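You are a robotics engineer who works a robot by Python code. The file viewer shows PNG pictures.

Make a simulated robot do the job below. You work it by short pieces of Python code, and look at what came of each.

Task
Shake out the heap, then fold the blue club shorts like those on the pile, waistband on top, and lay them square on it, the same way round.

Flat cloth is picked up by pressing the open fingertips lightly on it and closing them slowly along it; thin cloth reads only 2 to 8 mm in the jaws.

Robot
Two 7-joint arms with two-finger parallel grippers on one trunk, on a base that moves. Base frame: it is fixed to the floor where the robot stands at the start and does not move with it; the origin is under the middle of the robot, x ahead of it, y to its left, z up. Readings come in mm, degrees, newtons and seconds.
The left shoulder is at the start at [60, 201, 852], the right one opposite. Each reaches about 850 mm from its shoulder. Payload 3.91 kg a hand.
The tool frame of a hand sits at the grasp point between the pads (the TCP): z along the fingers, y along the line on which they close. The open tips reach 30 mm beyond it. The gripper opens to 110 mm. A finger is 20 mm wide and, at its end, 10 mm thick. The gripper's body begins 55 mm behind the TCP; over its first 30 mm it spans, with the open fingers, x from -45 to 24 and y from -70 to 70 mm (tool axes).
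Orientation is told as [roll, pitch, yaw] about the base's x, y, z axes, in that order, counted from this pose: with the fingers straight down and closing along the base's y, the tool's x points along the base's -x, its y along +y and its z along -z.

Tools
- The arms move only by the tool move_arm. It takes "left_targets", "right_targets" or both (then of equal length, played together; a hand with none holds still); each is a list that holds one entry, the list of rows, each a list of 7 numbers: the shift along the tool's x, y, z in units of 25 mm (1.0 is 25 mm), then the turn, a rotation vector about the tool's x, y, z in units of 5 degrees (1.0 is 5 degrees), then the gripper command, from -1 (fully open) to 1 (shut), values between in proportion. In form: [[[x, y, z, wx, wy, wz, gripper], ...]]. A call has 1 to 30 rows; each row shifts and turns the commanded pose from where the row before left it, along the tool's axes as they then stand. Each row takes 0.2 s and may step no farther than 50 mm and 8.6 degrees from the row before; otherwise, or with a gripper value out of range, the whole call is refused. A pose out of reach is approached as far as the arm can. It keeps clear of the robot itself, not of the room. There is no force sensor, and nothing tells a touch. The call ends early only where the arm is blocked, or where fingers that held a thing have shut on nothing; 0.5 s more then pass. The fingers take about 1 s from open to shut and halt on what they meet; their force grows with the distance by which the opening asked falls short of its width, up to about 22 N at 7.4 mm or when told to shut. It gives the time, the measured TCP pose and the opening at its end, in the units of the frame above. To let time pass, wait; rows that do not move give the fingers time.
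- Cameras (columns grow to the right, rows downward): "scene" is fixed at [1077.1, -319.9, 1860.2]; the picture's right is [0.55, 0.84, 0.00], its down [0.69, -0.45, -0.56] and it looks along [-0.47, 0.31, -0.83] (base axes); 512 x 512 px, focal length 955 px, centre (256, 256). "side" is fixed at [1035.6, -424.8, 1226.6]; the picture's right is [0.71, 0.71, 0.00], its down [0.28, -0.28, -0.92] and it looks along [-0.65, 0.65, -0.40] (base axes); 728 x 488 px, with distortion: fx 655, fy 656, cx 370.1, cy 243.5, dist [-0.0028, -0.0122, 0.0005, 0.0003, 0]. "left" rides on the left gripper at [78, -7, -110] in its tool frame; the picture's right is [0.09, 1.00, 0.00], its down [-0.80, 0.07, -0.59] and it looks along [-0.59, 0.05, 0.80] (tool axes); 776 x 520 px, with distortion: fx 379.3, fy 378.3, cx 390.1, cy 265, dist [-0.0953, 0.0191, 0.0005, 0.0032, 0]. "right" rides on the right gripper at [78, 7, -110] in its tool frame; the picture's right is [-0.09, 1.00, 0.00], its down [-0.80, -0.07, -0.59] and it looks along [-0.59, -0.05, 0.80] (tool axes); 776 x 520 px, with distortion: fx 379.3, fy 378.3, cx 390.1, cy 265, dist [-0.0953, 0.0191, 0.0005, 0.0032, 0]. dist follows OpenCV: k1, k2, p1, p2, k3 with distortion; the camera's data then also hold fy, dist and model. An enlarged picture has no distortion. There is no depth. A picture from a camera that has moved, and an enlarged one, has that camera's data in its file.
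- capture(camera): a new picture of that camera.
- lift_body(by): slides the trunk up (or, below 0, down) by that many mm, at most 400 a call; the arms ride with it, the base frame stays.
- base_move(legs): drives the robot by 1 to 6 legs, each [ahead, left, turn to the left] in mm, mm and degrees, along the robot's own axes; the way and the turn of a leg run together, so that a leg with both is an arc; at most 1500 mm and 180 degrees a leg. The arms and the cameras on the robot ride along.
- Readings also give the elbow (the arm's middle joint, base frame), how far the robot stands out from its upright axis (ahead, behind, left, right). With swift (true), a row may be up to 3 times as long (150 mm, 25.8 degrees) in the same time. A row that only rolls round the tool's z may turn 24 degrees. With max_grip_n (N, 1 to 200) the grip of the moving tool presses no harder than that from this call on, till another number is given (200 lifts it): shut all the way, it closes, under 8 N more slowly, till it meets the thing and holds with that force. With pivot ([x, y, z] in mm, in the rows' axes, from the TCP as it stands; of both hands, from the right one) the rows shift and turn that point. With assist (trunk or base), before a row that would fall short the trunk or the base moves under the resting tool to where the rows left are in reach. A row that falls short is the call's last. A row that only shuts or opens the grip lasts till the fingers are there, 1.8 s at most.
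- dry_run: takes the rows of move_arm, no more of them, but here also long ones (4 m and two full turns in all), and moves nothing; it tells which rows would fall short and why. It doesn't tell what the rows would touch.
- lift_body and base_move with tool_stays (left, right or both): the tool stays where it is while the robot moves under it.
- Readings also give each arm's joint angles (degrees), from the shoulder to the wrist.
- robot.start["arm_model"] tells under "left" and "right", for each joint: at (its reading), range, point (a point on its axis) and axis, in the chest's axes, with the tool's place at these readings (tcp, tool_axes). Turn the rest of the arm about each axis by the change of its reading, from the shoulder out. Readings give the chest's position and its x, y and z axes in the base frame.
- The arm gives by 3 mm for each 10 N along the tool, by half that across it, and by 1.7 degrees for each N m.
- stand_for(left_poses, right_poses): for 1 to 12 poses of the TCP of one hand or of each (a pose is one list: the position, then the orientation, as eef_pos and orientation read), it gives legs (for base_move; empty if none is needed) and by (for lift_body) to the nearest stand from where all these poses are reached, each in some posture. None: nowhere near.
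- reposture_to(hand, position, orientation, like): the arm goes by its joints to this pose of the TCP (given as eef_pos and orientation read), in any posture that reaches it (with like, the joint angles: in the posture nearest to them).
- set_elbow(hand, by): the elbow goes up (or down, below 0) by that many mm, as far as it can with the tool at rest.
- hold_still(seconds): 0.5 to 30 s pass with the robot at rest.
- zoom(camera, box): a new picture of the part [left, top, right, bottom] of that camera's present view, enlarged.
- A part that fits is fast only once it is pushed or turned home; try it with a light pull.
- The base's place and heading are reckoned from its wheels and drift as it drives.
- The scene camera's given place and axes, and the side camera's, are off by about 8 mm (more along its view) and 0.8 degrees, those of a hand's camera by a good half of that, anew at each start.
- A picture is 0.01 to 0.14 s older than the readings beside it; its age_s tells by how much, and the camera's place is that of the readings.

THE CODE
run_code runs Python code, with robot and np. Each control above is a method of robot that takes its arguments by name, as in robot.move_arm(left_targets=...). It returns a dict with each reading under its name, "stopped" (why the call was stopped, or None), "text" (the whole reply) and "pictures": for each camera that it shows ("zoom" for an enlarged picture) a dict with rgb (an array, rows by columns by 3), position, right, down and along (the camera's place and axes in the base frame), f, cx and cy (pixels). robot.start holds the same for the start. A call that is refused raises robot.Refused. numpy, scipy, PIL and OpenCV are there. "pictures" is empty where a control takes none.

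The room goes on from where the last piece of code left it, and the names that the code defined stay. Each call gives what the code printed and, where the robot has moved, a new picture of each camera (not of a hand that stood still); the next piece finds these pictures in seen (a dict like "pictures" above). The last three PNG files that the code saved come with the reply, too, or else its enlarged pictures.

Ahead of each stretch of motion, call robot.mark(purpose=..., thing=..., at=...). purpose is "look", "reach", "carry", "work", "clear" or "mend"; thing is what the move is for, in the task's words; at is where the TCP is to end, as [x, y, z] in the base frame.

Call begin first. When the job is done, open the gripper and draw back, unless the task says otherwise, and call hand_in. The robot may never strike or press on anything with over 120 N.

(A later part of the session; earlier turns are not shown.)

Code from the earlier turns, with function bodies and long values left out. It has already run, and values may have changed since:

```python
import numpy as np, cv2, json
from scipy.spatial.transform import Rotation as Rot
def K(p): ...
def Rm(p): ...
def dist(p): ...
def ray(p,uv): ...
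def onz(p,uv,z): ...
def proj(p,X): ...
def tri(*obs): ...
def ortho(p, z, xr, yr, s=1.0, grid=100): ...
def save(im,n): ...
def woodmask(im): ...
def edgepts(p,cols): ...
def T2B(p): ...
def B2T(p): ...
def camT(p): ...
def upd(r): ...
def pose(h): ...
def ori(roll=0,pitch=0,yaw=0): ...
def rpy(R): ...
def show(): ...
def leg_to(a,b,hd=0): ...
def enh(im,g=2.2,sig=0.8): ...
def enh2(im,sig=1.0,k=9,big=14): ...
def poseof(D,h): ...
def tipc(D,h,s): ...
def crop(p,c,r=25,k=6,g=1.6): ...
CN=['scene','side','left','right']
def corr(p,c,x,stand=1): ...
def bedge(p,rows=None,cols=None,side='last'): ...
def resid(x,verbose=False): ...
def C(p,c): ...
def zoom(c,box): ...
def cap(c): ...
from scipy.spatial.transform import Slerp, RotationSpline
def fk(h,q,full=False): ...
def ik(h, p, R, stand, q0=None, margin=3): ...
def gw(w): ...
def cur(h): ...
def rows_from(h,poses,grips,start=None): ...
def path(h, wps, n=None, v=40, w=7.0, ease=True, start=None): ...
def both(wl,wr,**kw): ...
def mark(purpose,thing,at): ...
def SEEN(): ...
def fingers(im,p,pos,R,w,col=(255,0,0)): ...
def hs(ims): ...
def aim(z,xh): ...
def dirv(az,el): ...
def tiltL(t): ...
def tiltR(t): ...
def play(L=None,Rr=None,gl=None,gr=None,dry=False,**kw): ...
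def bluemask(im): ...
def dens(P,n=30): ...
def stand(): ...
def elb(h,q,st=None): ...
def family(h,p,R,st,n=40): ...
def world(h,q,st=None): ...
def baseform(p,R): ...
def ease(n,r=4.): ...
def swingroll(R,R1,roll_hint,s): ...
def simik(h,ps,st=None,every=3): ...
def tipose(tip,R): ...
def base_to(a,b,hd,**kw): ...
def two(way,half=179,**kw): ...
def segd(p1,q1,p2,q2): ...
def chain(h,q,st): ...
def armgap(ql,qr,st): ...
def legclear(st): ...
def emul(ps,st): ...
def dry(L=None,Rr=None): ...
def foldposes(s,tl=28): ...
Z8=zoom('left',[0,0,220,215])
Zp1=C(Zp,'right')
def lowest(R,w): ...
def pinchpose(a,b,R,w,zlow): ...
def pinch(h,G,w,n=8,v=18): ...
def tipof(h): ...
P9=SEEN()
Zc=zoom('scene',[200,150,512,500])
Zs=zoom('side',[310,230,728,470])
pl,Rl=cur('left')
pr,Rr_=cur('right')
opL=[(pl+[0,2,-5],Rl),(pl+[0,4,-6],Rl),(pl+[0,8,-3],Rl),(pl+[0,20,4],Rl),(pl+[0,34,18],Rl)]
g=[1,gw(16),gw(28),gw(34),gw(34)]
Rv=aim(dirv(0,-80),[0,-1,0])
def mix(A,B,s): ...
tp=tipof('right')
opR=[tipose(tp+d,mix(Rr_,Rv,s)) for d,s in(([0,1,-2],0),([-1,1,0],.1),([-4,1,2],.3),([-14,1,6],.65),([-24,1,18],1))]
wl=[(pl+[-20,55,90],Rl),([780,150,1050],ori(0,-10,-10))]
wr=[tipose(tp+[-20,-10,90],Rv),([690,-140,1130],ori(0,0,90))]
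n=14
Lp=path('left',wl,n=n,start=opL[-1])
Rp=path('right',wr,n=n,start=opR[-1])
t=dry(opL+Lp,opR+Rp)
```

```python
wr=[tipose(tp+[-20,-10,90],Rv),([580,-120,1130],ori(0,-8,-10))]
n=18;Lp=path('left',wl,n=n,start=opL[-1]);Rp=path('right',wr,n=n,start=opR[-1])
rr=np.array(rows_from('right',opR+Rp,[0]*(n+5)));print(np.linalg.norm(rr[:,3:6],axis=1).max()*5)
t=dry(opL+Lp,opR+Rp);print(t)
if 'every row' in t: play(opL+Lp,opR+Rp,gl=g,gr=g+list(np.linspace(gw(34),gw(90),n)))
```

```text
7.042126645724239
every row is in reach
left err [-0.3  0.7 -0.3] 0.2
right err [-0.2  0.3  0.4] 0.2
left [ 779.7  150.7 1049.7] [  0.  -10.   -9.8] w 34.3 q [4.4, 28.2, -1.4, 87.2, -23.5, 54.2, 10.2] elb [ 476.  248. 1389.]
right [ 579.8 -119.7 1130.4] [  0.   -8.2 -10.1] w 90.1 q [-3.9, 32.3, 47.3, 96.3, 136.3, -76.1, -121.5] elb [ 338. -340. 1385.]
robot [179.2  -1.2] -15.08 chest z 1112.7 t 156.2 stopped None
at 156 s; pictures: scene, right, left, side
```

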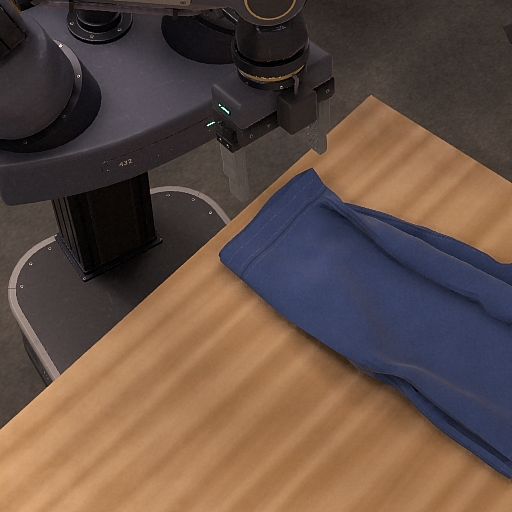

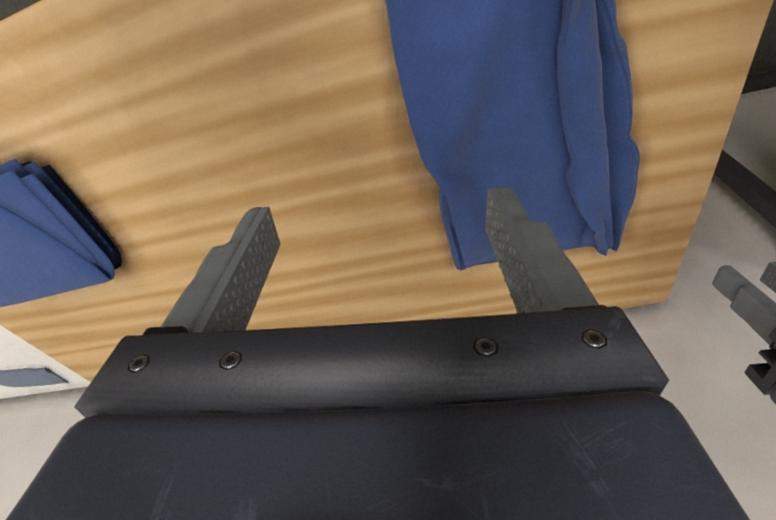

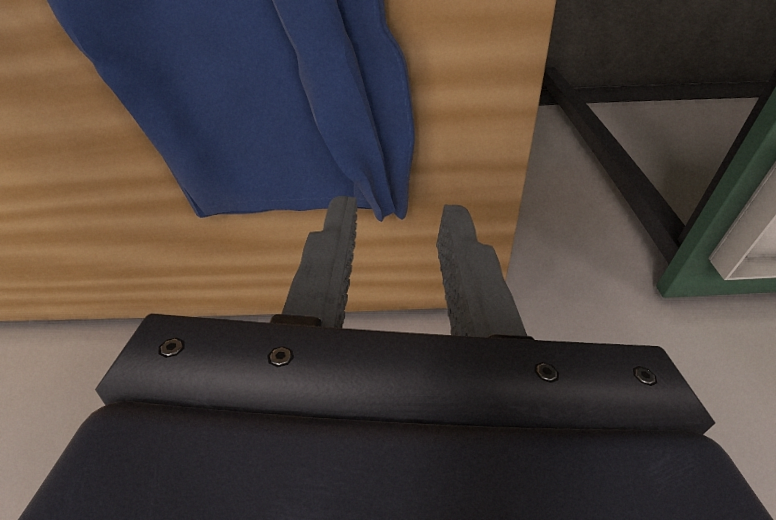

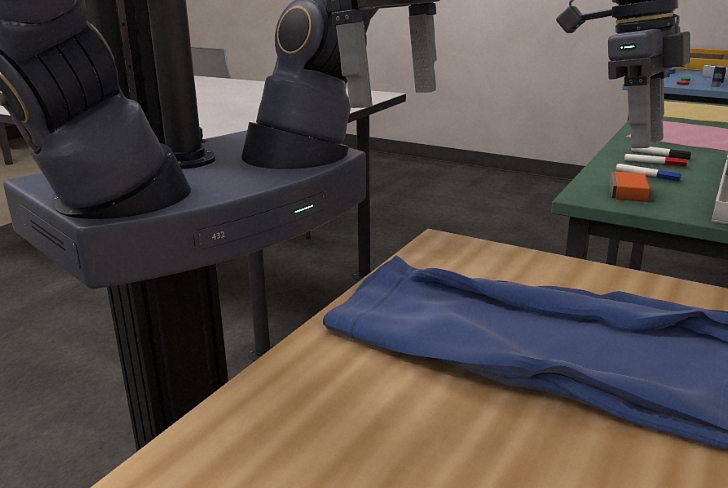

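```python
P10=SEEN();Zc=zoom('scene',[200,150,512,500]);Zs=zoom('side',[400,230,728,450]);Zr=zoom('right',[380,0,700,280]);Zl=zoom('left',[170,0,470,230])
save(hs([enh(ortho(p,825,(420,1020),(-200,240),1.2),1.7,0) for p in(Zc,Zr,Zl,Zs)]),'a');save(hs([enh(Zs['rgb'],1.7,0),enh(Zl['rgb'],1.7,0)]),'b')
print('pile',tri((P10['right'],(113,278)),(Z8,(503,426)),(Zp1,(585,453))),tri((P10['right'],(113,278)),(Zp1,(585,453))))
```

```text
pile (array([ 776.3, -624.9,  827.7]), [1.0, 2.1, 2.0]) (array([ 774.6, -621.4,  830. ]), [0.9, 0.9])
at 156 s; pictures: b.png
```

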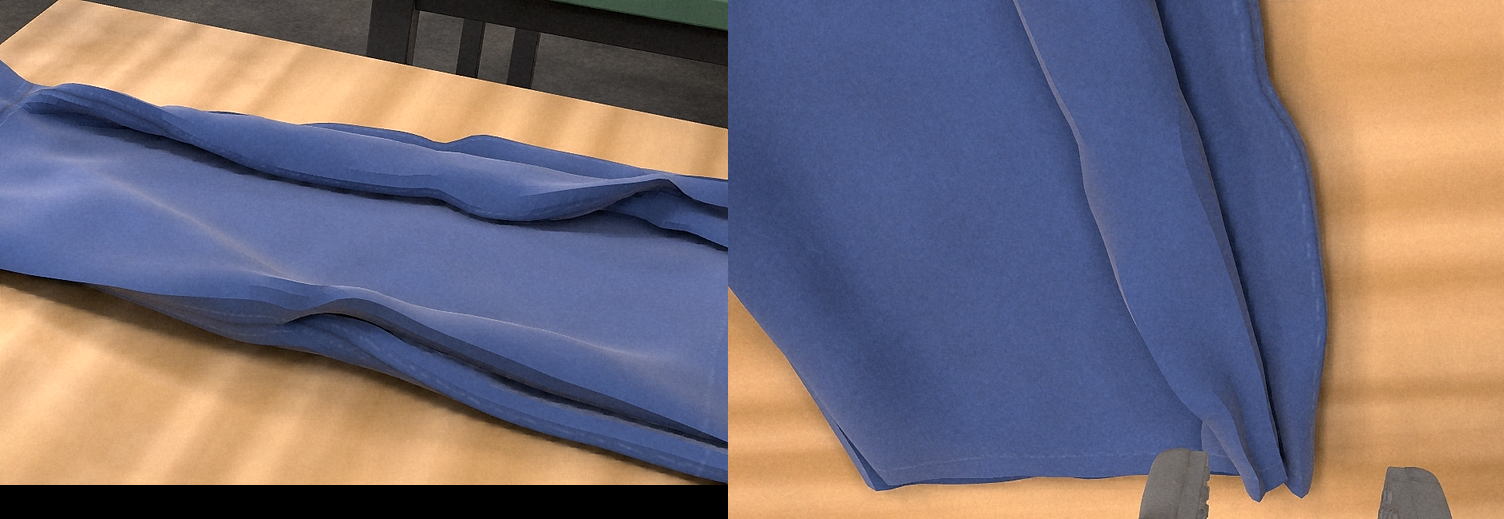

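View /workdir/runs/start0/a.png

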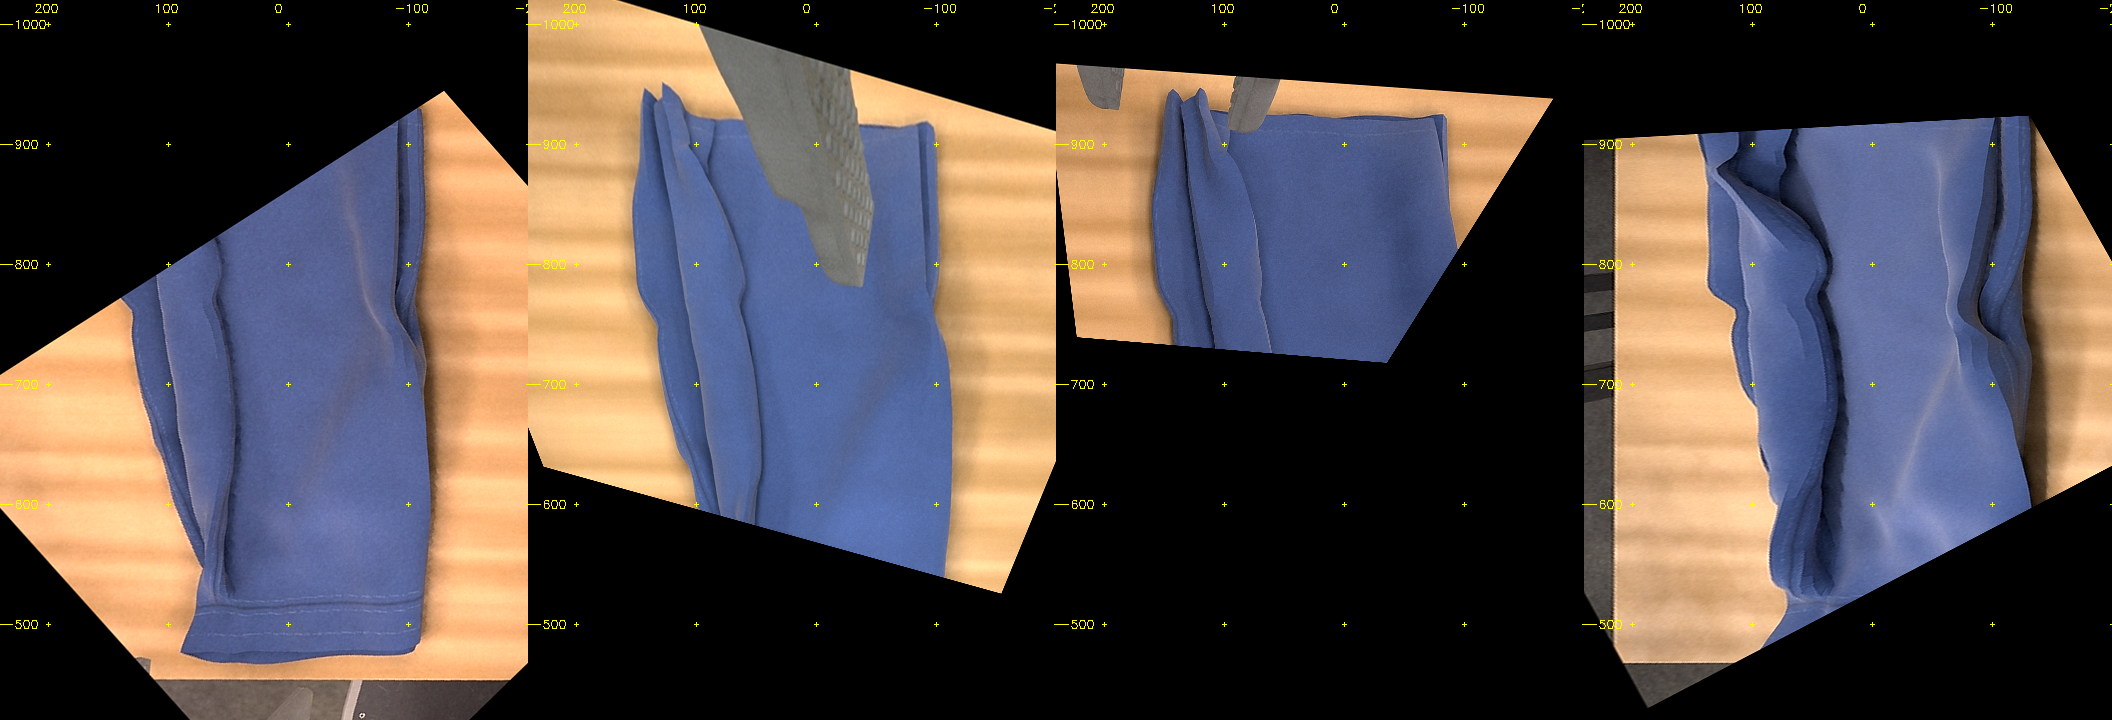

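```python
Rs=ori(0,0,-80);sd=dirv(100,0);c0=np.array([750,26,0.])
def sw(d,z): return tipose(c0+sd*d+[0,0,z],Rs)
mark('work','turned-back side seam of the blue club shorts: brush it flat',sw(150,850)[0])
p1=path('left',[sw(15,900),sw(-4,840),sw(0,811)],v=35)
p2=path('left',[sw(45,810.5),sw(75,815),sw(110,824),sw(150,836),sw(160,890)],v=16,start=p1[-1])
t=dry((p1+p2)[::2]);print(t,len(p1),len(p2))
if 'every row' in t:
    play(L=p1,gl=list(np.linspace(gw(34),-1,len(p1)-4))+[-1]*4)
    Zs=zoom('side',[400,230,728,450]);save(enh(Zs['rgb'],1.7,0),'b')
```

```text
every row is in reach 14 15
left err [-0.2 -0.  -0.9] 0.0
left [749.8  26.  840.1] [  0.   0. -80.] w 109.7 q [3.9, 59.0, 6.9, 83.7, -38.8, 44.3, -35.3] elb [ 592.  180. 1270.]
right [ 579.6 -119.8 1130.5] [  0.   -8.2 -10. ] w 90.1 q [-3.9, 32.3, 47.3, 96.4, 136.3, -76.1, -121.4] elb [ 338. -340. 1386.]
robot [179.2  -1.2] -15.08 chest z 1112.7 t 159.5 stopped None
at 160 s; pictures: scene, left, side, b.png
```

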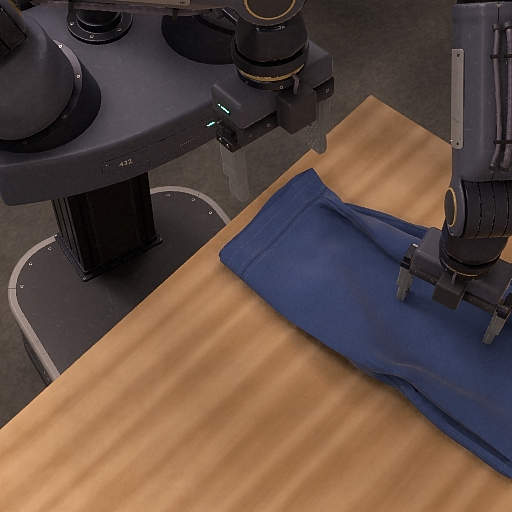

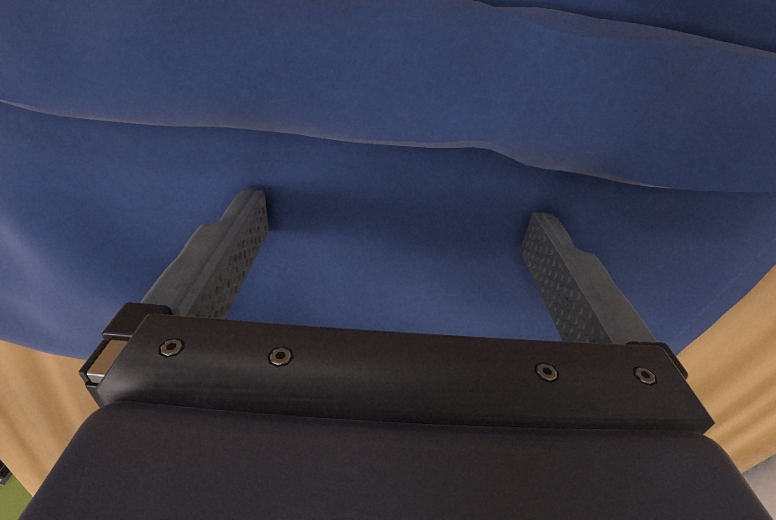

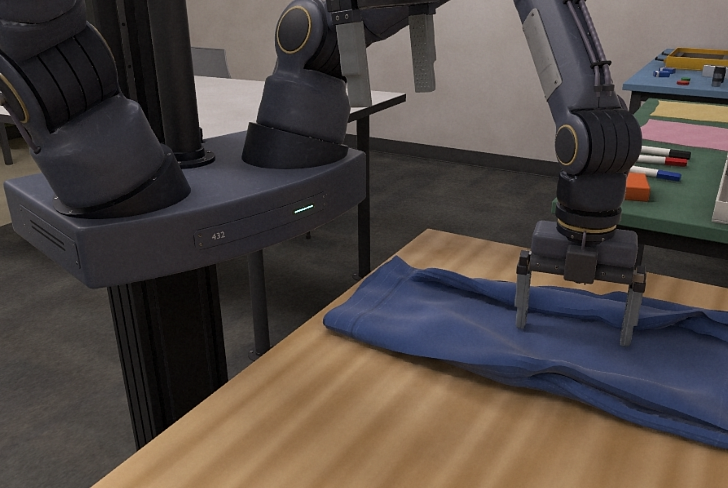

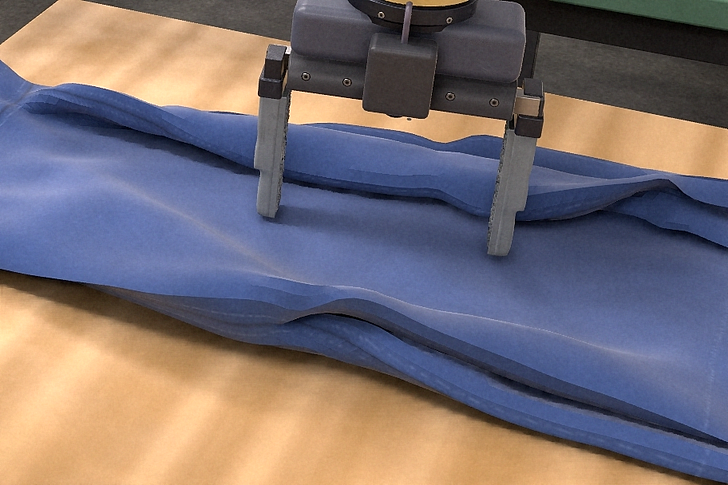

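```python
play(L=p2)
Zs=zoom('side',[400,230,728,450]);save(enh(Zs['rgb'],1.7,0),'b')
```

```text
left err [ 0.  -0.3  0. ] 0.0
left [722.3 183.3 920. ] [  0.   0. -80.] w 109.7 q [20.8, 37.0, 9.2, 97.9, -35.8, 46.2, -53.2] elb [ 518.  285. 1342.]
right [ 579.8 -119.5 1130.4] [  0.   -8.2 -10. ] w 90.1 q [-3.9, 32.3, 47.3, 96.3, 136.3, -76.1, -121.5] elb [ 338. -340. 1385.]
robot [179.2  -1.2] -15.08 chest z 1112.7 t 162.9 stopped None
at 163 s; pictures: scene, left, side, b.png
```

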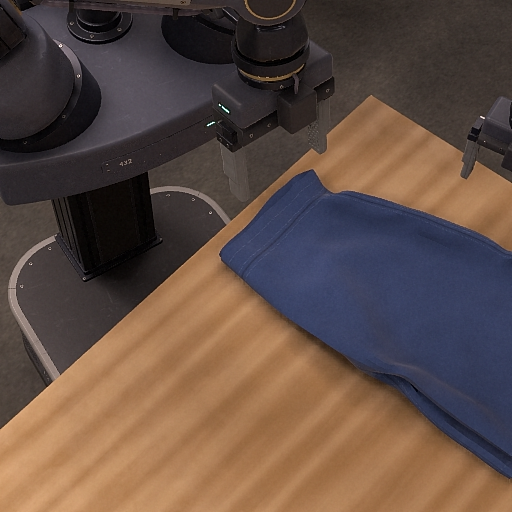

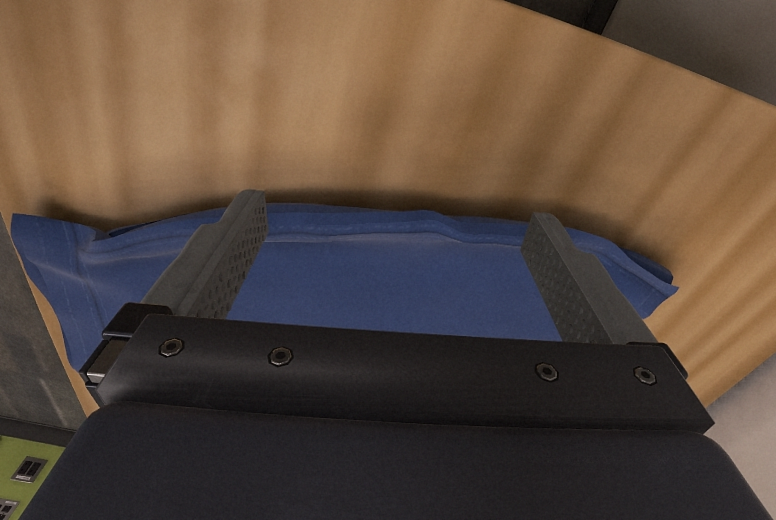

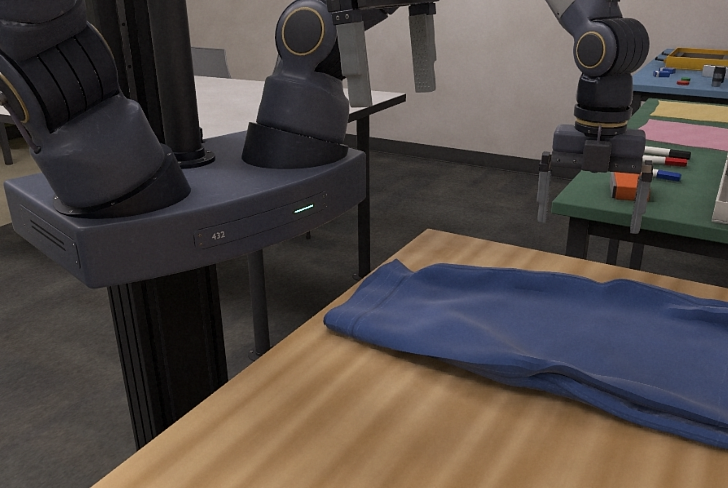

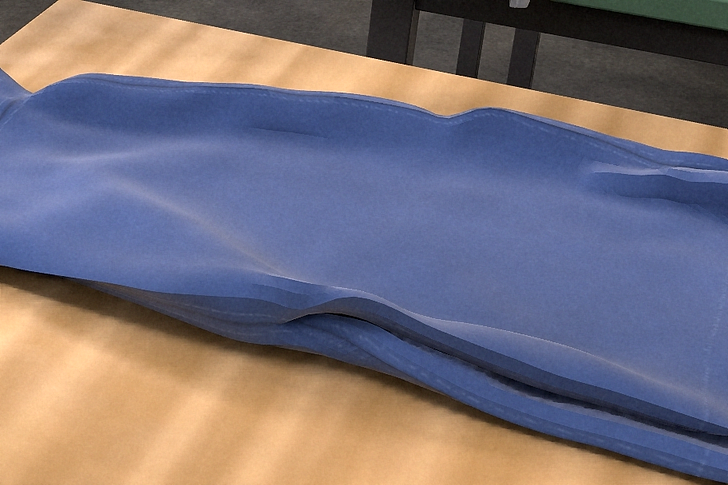

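```python
P11={c:cap(c) for c in CN};Zc=zoom('scene',[200,150,512,500]);Zr=zoom('right',[380,0,700,280]);Zl=zoom('left',[260,150,720,340])
save(hs([enh(ortho(p,820,(420,1020),(-200,240),1.2),1.7,0) for p in(Zc,Zr,P11['left'],P11['side'])]),'a');save(hs([enh(Zr['rgb'],1.7,0),enh(Zl['rgb'],2,0)]),'b')
```

```text
at 163 s; pictures: b.png
```

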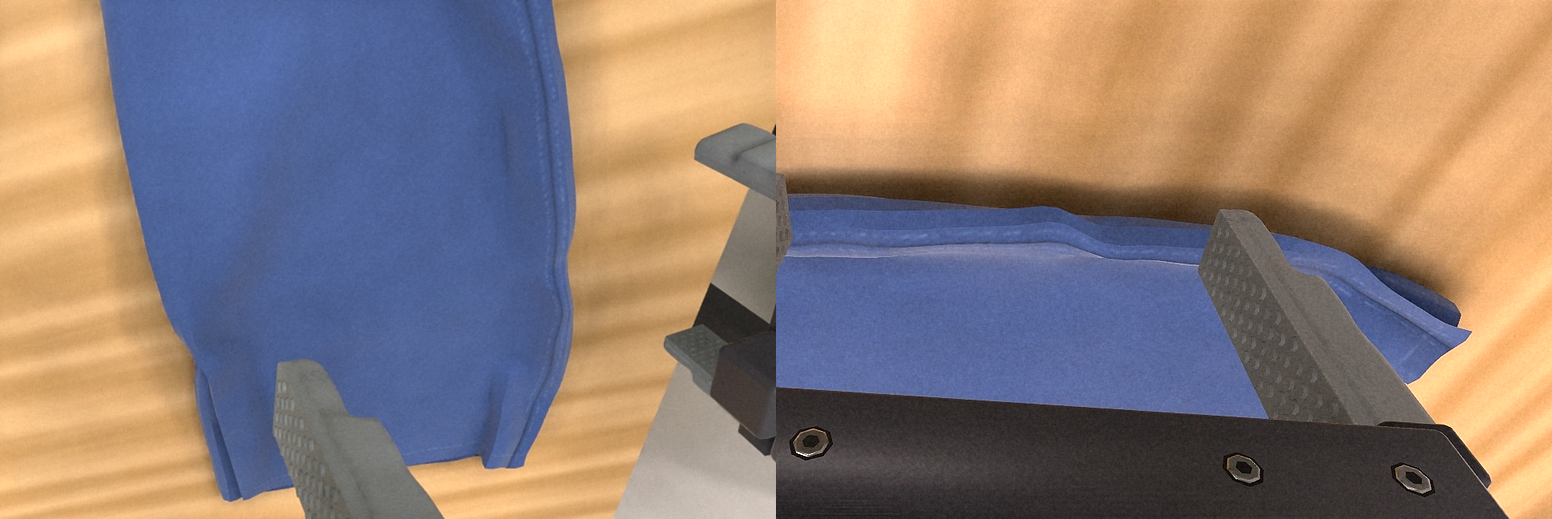

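View /workdir/runs/start0/a.png

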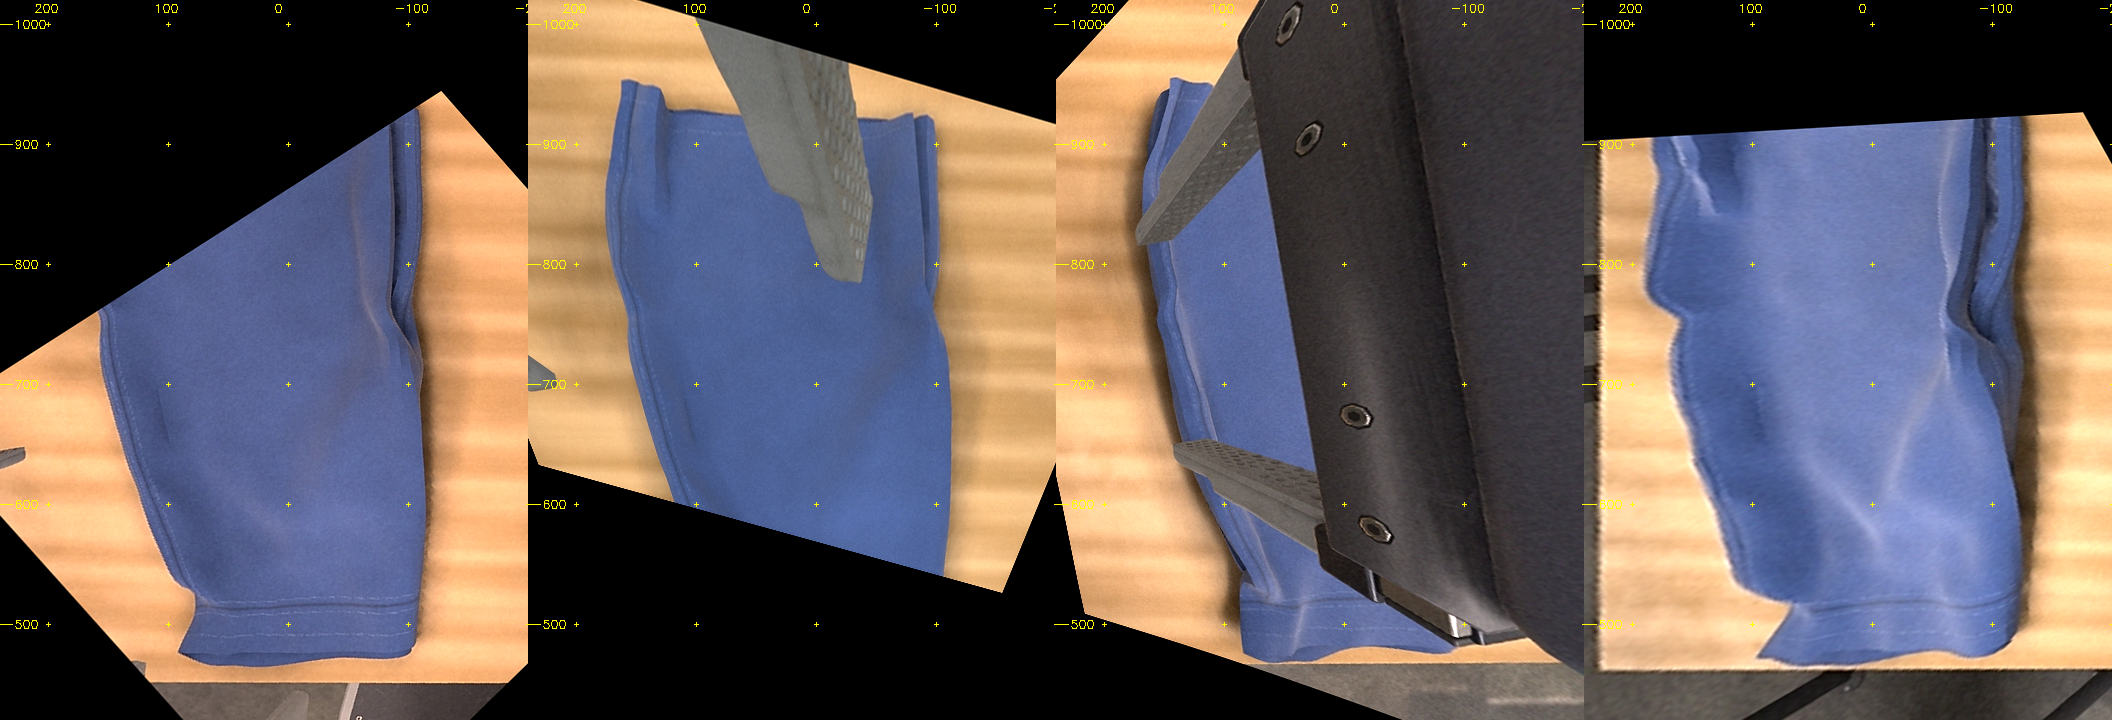

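```python
def rx(d): return Rot.from_euler('x',d,degrees=True).as_matrix()
def ry(d): return Rot.from_euler('y',d,degrees=True).as_matrix()
def rz(d): return Rot.from_euler('z',d,degrees=True).as_matrix()
for tl,tr in((0,0),(6,6),(10,10),(14,14)):
    RL=rx(-tl)@ori(0,0,-90);RR=rx(tr)@ori(0,0,-90)
    GL=pinchpose(737,112,RL,84,805);GRr=pinchpose(737,-68,RR,84,805)
    Lq=[(GL[0]+[0,30,70],RL),(GL[0]+[0,0,50],RL),GL,(GL[0]+[0,0,150],RL),(GL[0]+[-80,0,300],RL)]
    Rq=[(GRr[0]+[-50,-30,150],rx(tr)@ori(0,0,-60)),(GRr[0]+[0,0,50],RR),GRr,(GRr[0]+[0,0,150],RR),(GRr[0]+[-80,0,300],RR)]
    D=(220,-720,0,1112)
    lay=[(480,1110,0),(560,1000,0),(650,910,15),(735,850,32)]
    Lq+=emul([tipose([a,-671,z],ry(t)@RL) for a,z,t in lay],D);Rq+=emul([tipose([a,-851,z],ry(t)@RR) for a,z,t in lay],D)
    print(tl,tr,dry(Lq,Rq))
print((ry(30)@RL)[:,2])
```

```text
0 0 every row is in reach
6 6 every row is in reach
10 10 every row is in reach
14 14 every row is in reach
[-0.48514786 -0.2419219  -0.84030075]
at 163 s; pictures: scene, side
```

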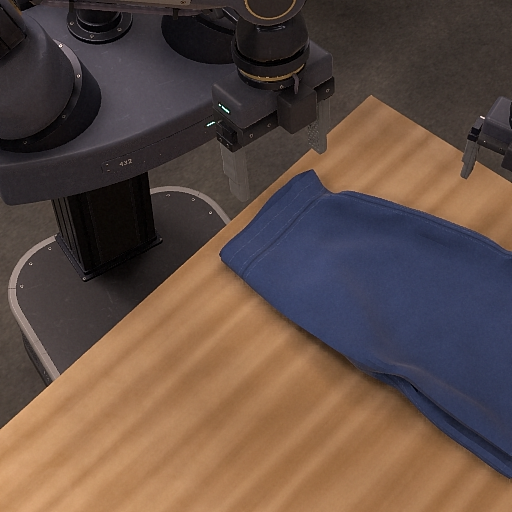

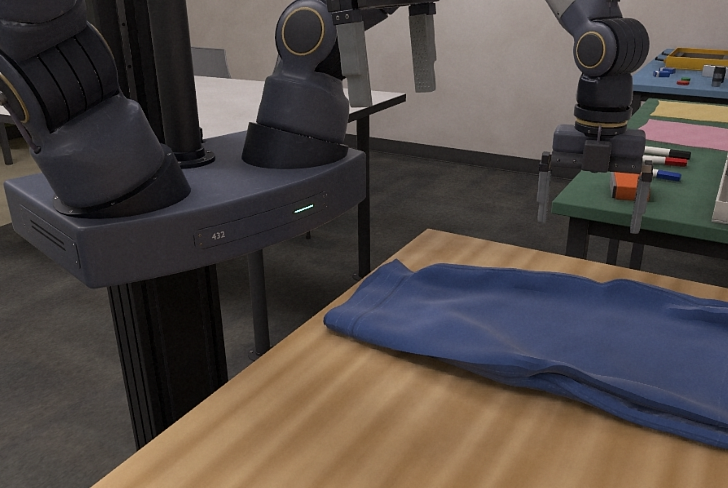

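```python
RL=rx(-5)@ori(0,0,-90);RR=rx(5)@ori(0,0,-90);W=86
GL=pinchpose(743,112,RL,W,805.5);GRr=pinchpose(743,-66,RR,W,805.5)
mark('reach','blue club shorts at the cross-fold line',GRr[0])
wl=[(GL[0]+[0,8,62],RL),(GL[0]+[0,0,25],RL),GL];wr=[(GRr[0]+[-25,-20,130],rx(5)@ori(0,0,-75)),(GRr[0]+[0,0,45],RR),GRr]
Rp=path('right',wr,v=30);n=len(Rp);Lp=path('left',wl,n=n)
t=dry(Lp,Rp);print(t,n)
if 'every row' in t: play(Lp,Rp,gl=list(np.linspace(-1,gw(W),6)),gr=gw(W))
Zs=zoom('side',[400,230,728,450]);save(enh(Zs['rgb'],1.7,0),'b')
```

```text
every row is in reach 15
left err [0.6 0.3 0.3] 0.3
right err [0.2 0.6 1.4] 0.2
left [743.6 114.9 836.4] [ -0.2  -5.  -89.8] w 85.5 q [19.6, 52.9, 11.6, 90.8, -39.8, 39.1, -55.9] elb [ 578.  263. 1274.]
right [743.2 -68.  837.5] [  0.    4.9 -89.9] w 86.0 q [-14.1, 80.5, 21.2, 57.0, 137.7, -58.4, -58.5] elb [ 514. -239. 1194.]
robot [179.2  -1.2] -15.08 chest z 1113.4 t 166.3 stopped None
at 166 s; pictures: scene, right, left, side, b.png
```

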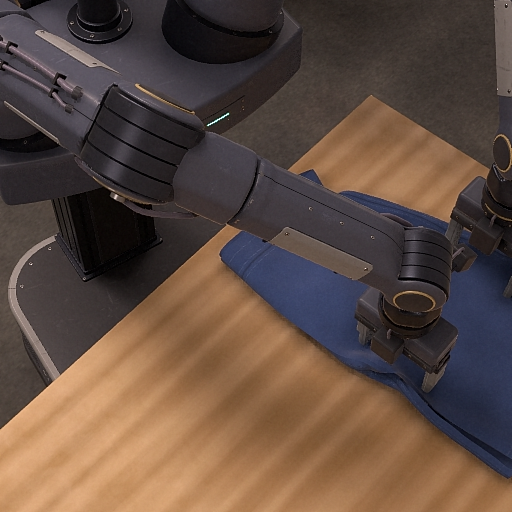

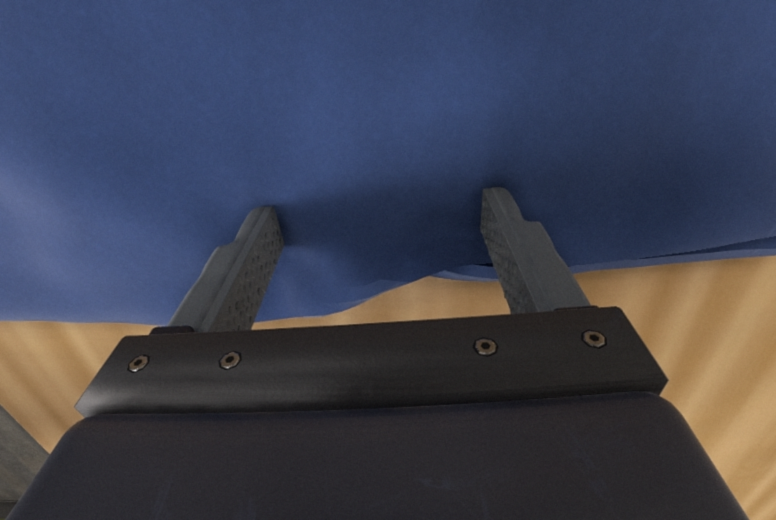

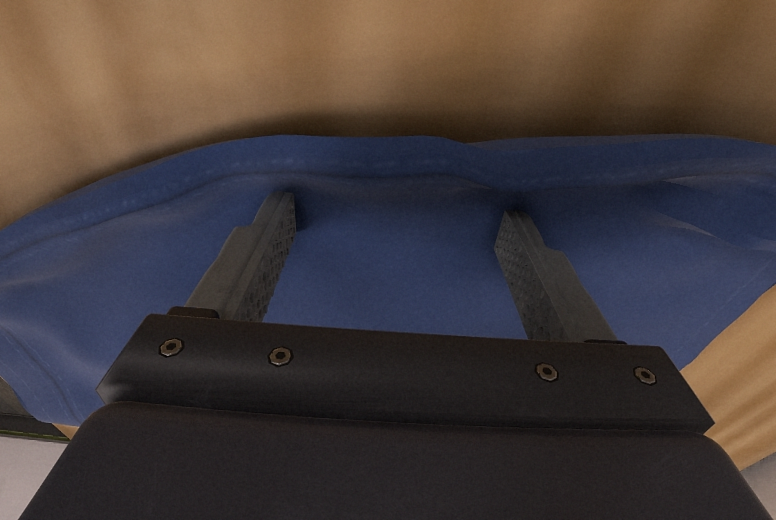

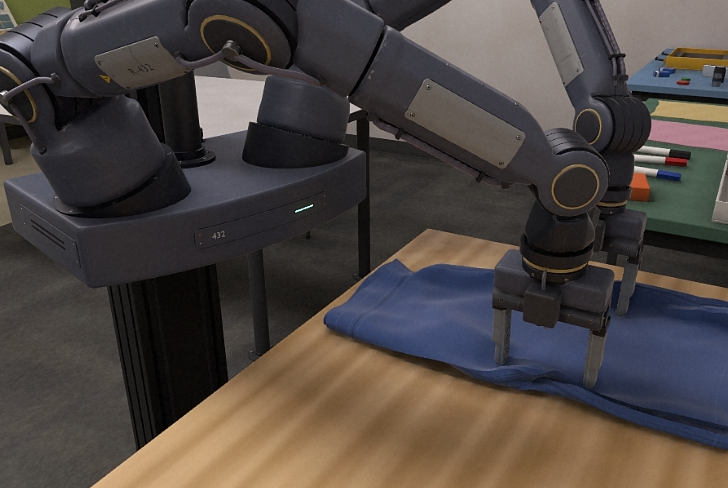

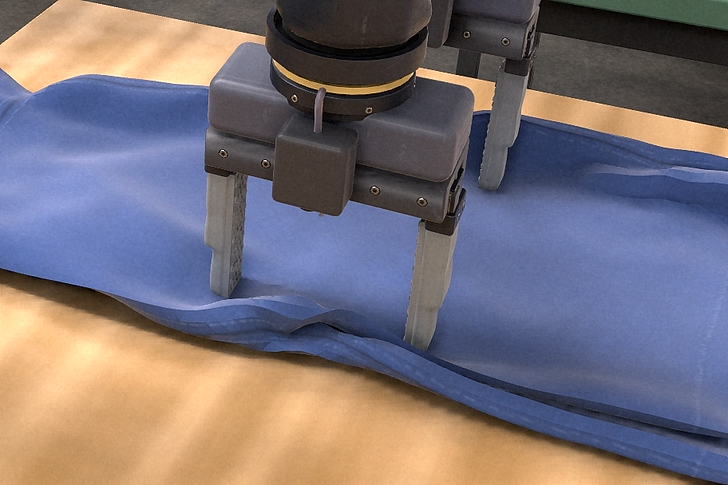

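```python
GL2=(GL[0]+[0,0,-2.2],RL);GR2=(GRr[0]+[0,0,-1.8],RR)
gs=[gw(W)]+list(np.linspace(gw(W),1,14))[1:]+[1,1]
play([GL2]*len(gs),[GR2]*len(gs),gl=gs,gr=gs)
Zs=zoom('side',[400,230,728,450]);save(enh(Zs['rgb'],1.7,0),'b')
```

```text
left err [1.  0.3 1.7] 0.2
right err [0.6 0.5 2.2] 0.3
left [744.  114.9 835.6] [  0.1  -5.1 -90.2] w 8.7 q [19.8, 53.0, 11.7, 90.8, -39.9, 38.8, -56.3] elb [ 578.  264. 1273.]
right [743.6 -68.1 836.5] [  0.1   5.2 -90.2] w 11.7 q [-13.9, 80.6, 21.5, 56.9, 137.5, -58.2, -58.3] elb [ 514. -240. 1193.]
robot [179.2  -1.2] -15.08 chest z 1113.3 t 177.0 stopped None
at 177 s; pictures: scene, right, left, side, b.png
```

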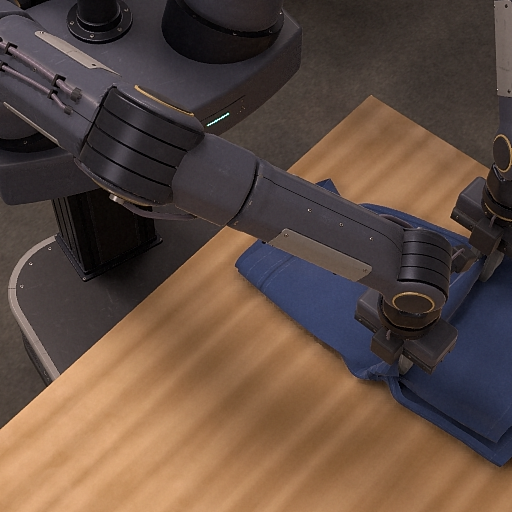

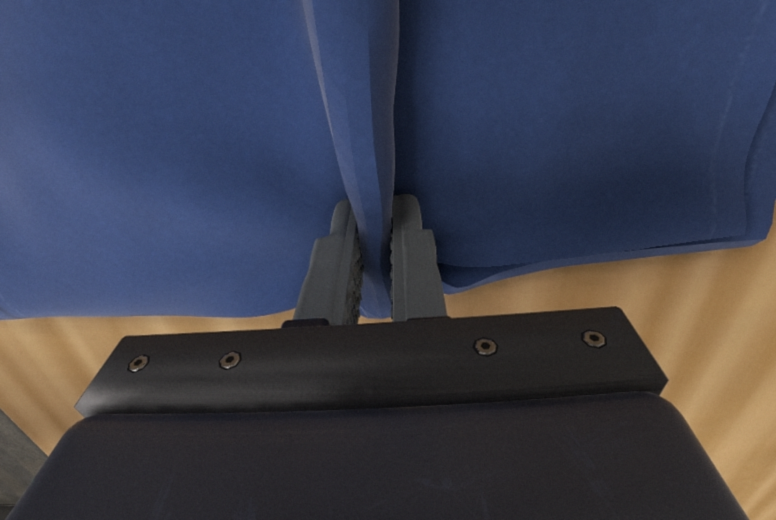

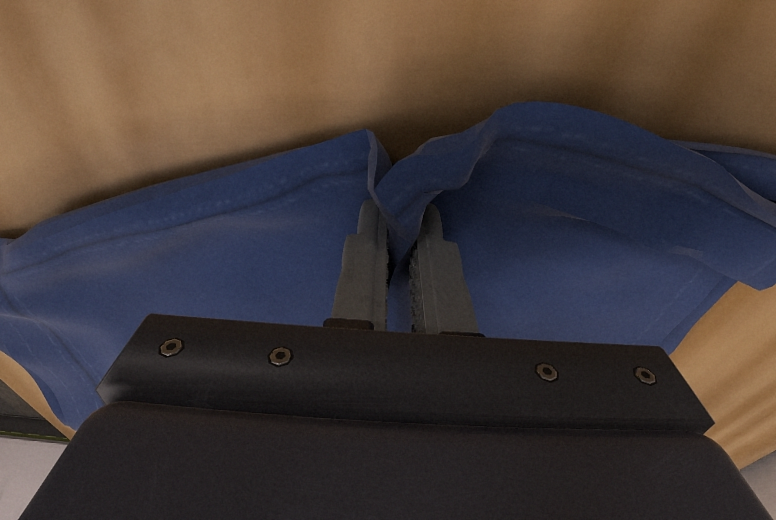

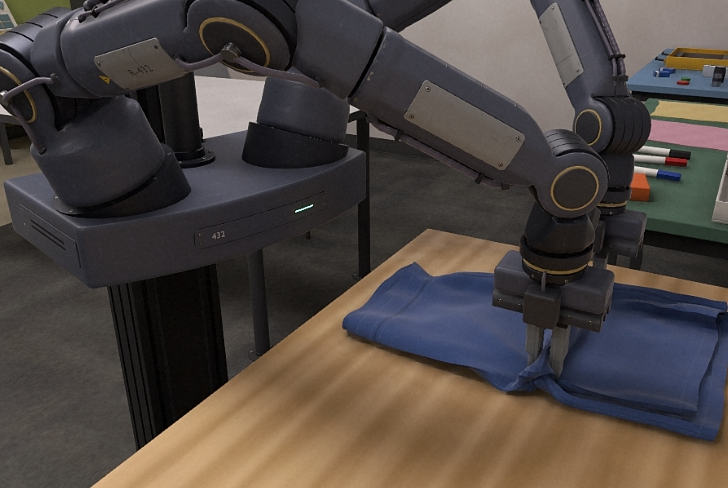

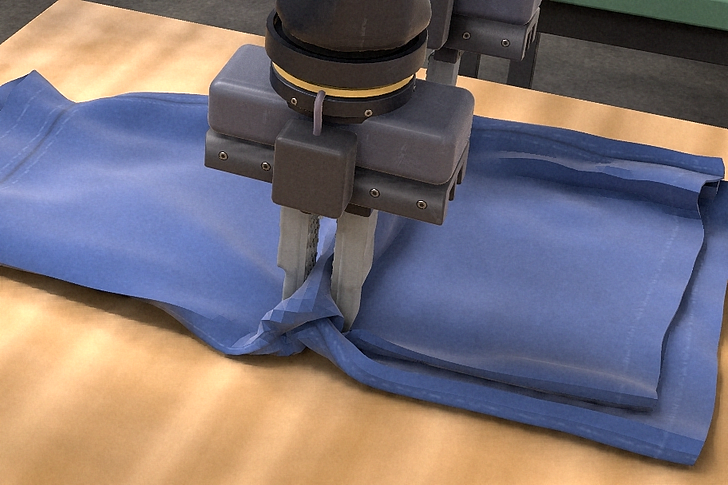

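```python
P12=SEEN()
Za=zoom('left',[280,80,560,280]);Zb=zoom('side',[480,320,620,420]);Zc=zoom('right',[260,130,500,330]);Zd=zoom('scene',[330,330,440,430])
save(hs([enh(Za['rgb'],2.5,0),enh(Zb['rgb'],2.2,0)]),'a')
save(hs([enh(ortho(p,815,(420,1020),(-200,240),1.2),1.7,0) for p in(P12['scene'],P12['left'],P12['side'])]),'b')
```

```text
at 177 s; pictures: a.png, b.png
```

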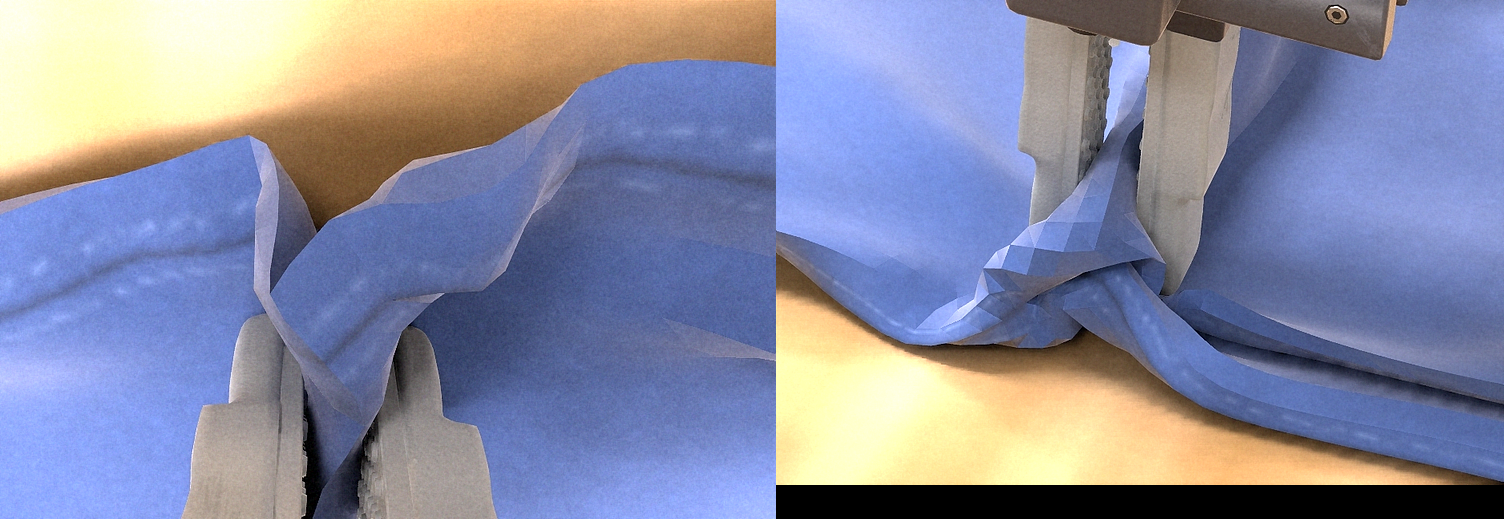

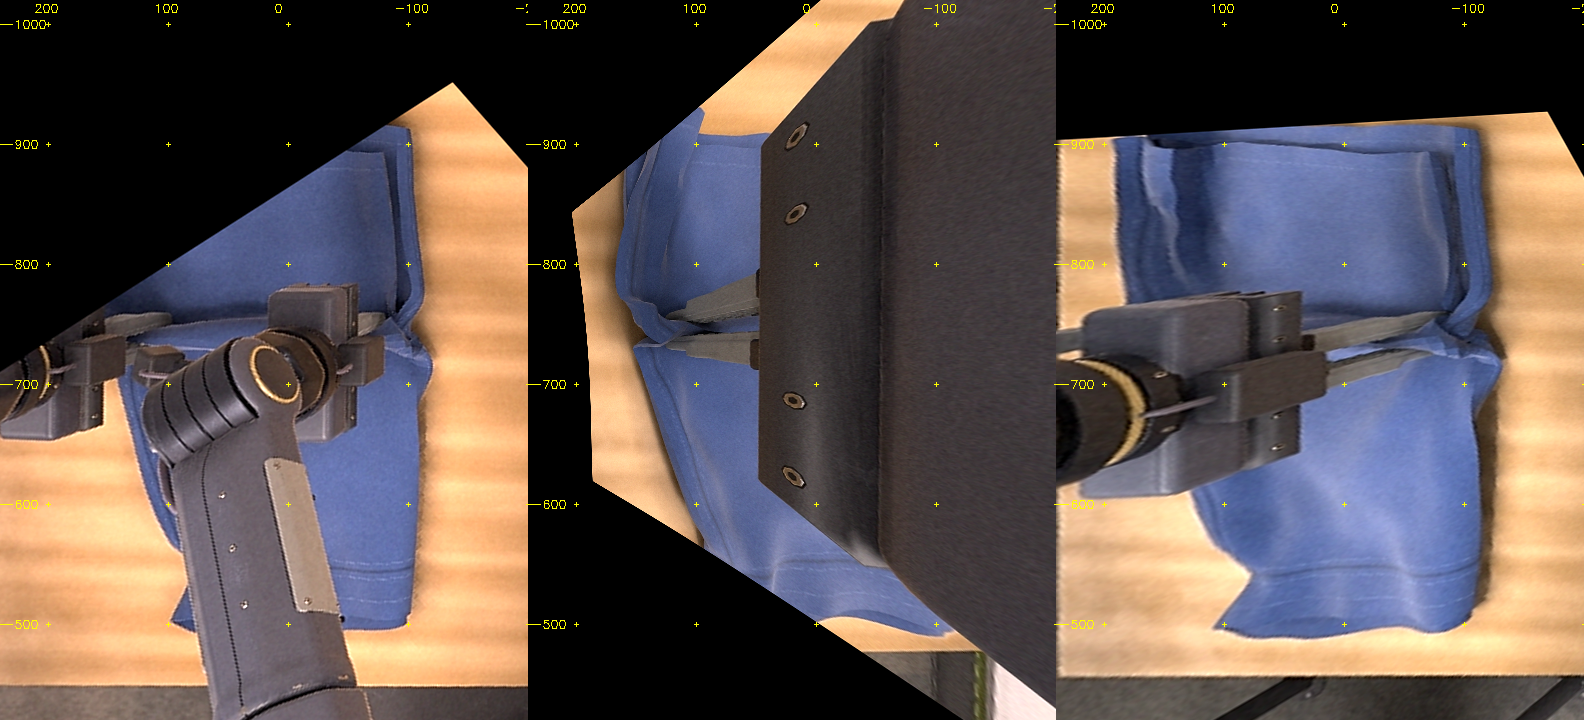

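```python
mark('work','blue club shorts: fold them across by lifting at the fold line',GR2[0]+[0,0,300])
Lp,Rp=both([(GL2[0]+[0,0,75],RL)],[(GR2[0]+[0,0,75],RR)],v=14)
play(Lp,Rp)
Za=zoom('left',[200,40,620,320]);Zb=zoom('side',[420,250,700,450])
save(hs([enh(Za['rgb'],2.2,0),enh(Zb['rgb'],2.,0)]),'a')
```

```text
left err [0.5 0.2 0.2] 0.2
right err [0.7 0.4 0.6] 0.2
left [743.5 114.9 909.1] [  0.   -5.1 -90.2] w 7.8 q [19.0, 43.8, 15.2, 92.4, -35.7, 46.9, -58.3] elb [ 546.  272. 1316.]
right [743.7 -68.2 909.9] [ -0.1   5.1 -90.1] w 10.9 q [-14.8, 73.3, 24.7, 58.6, 138.7, -65.1, -57.8] elb [ 500. -248. 1233.]
robot [179.2  -1.2] -15.08 chest z 1113.2 t 178.8 stopped None
at 179 s; pictures: scene, right, left, side, a.png
```

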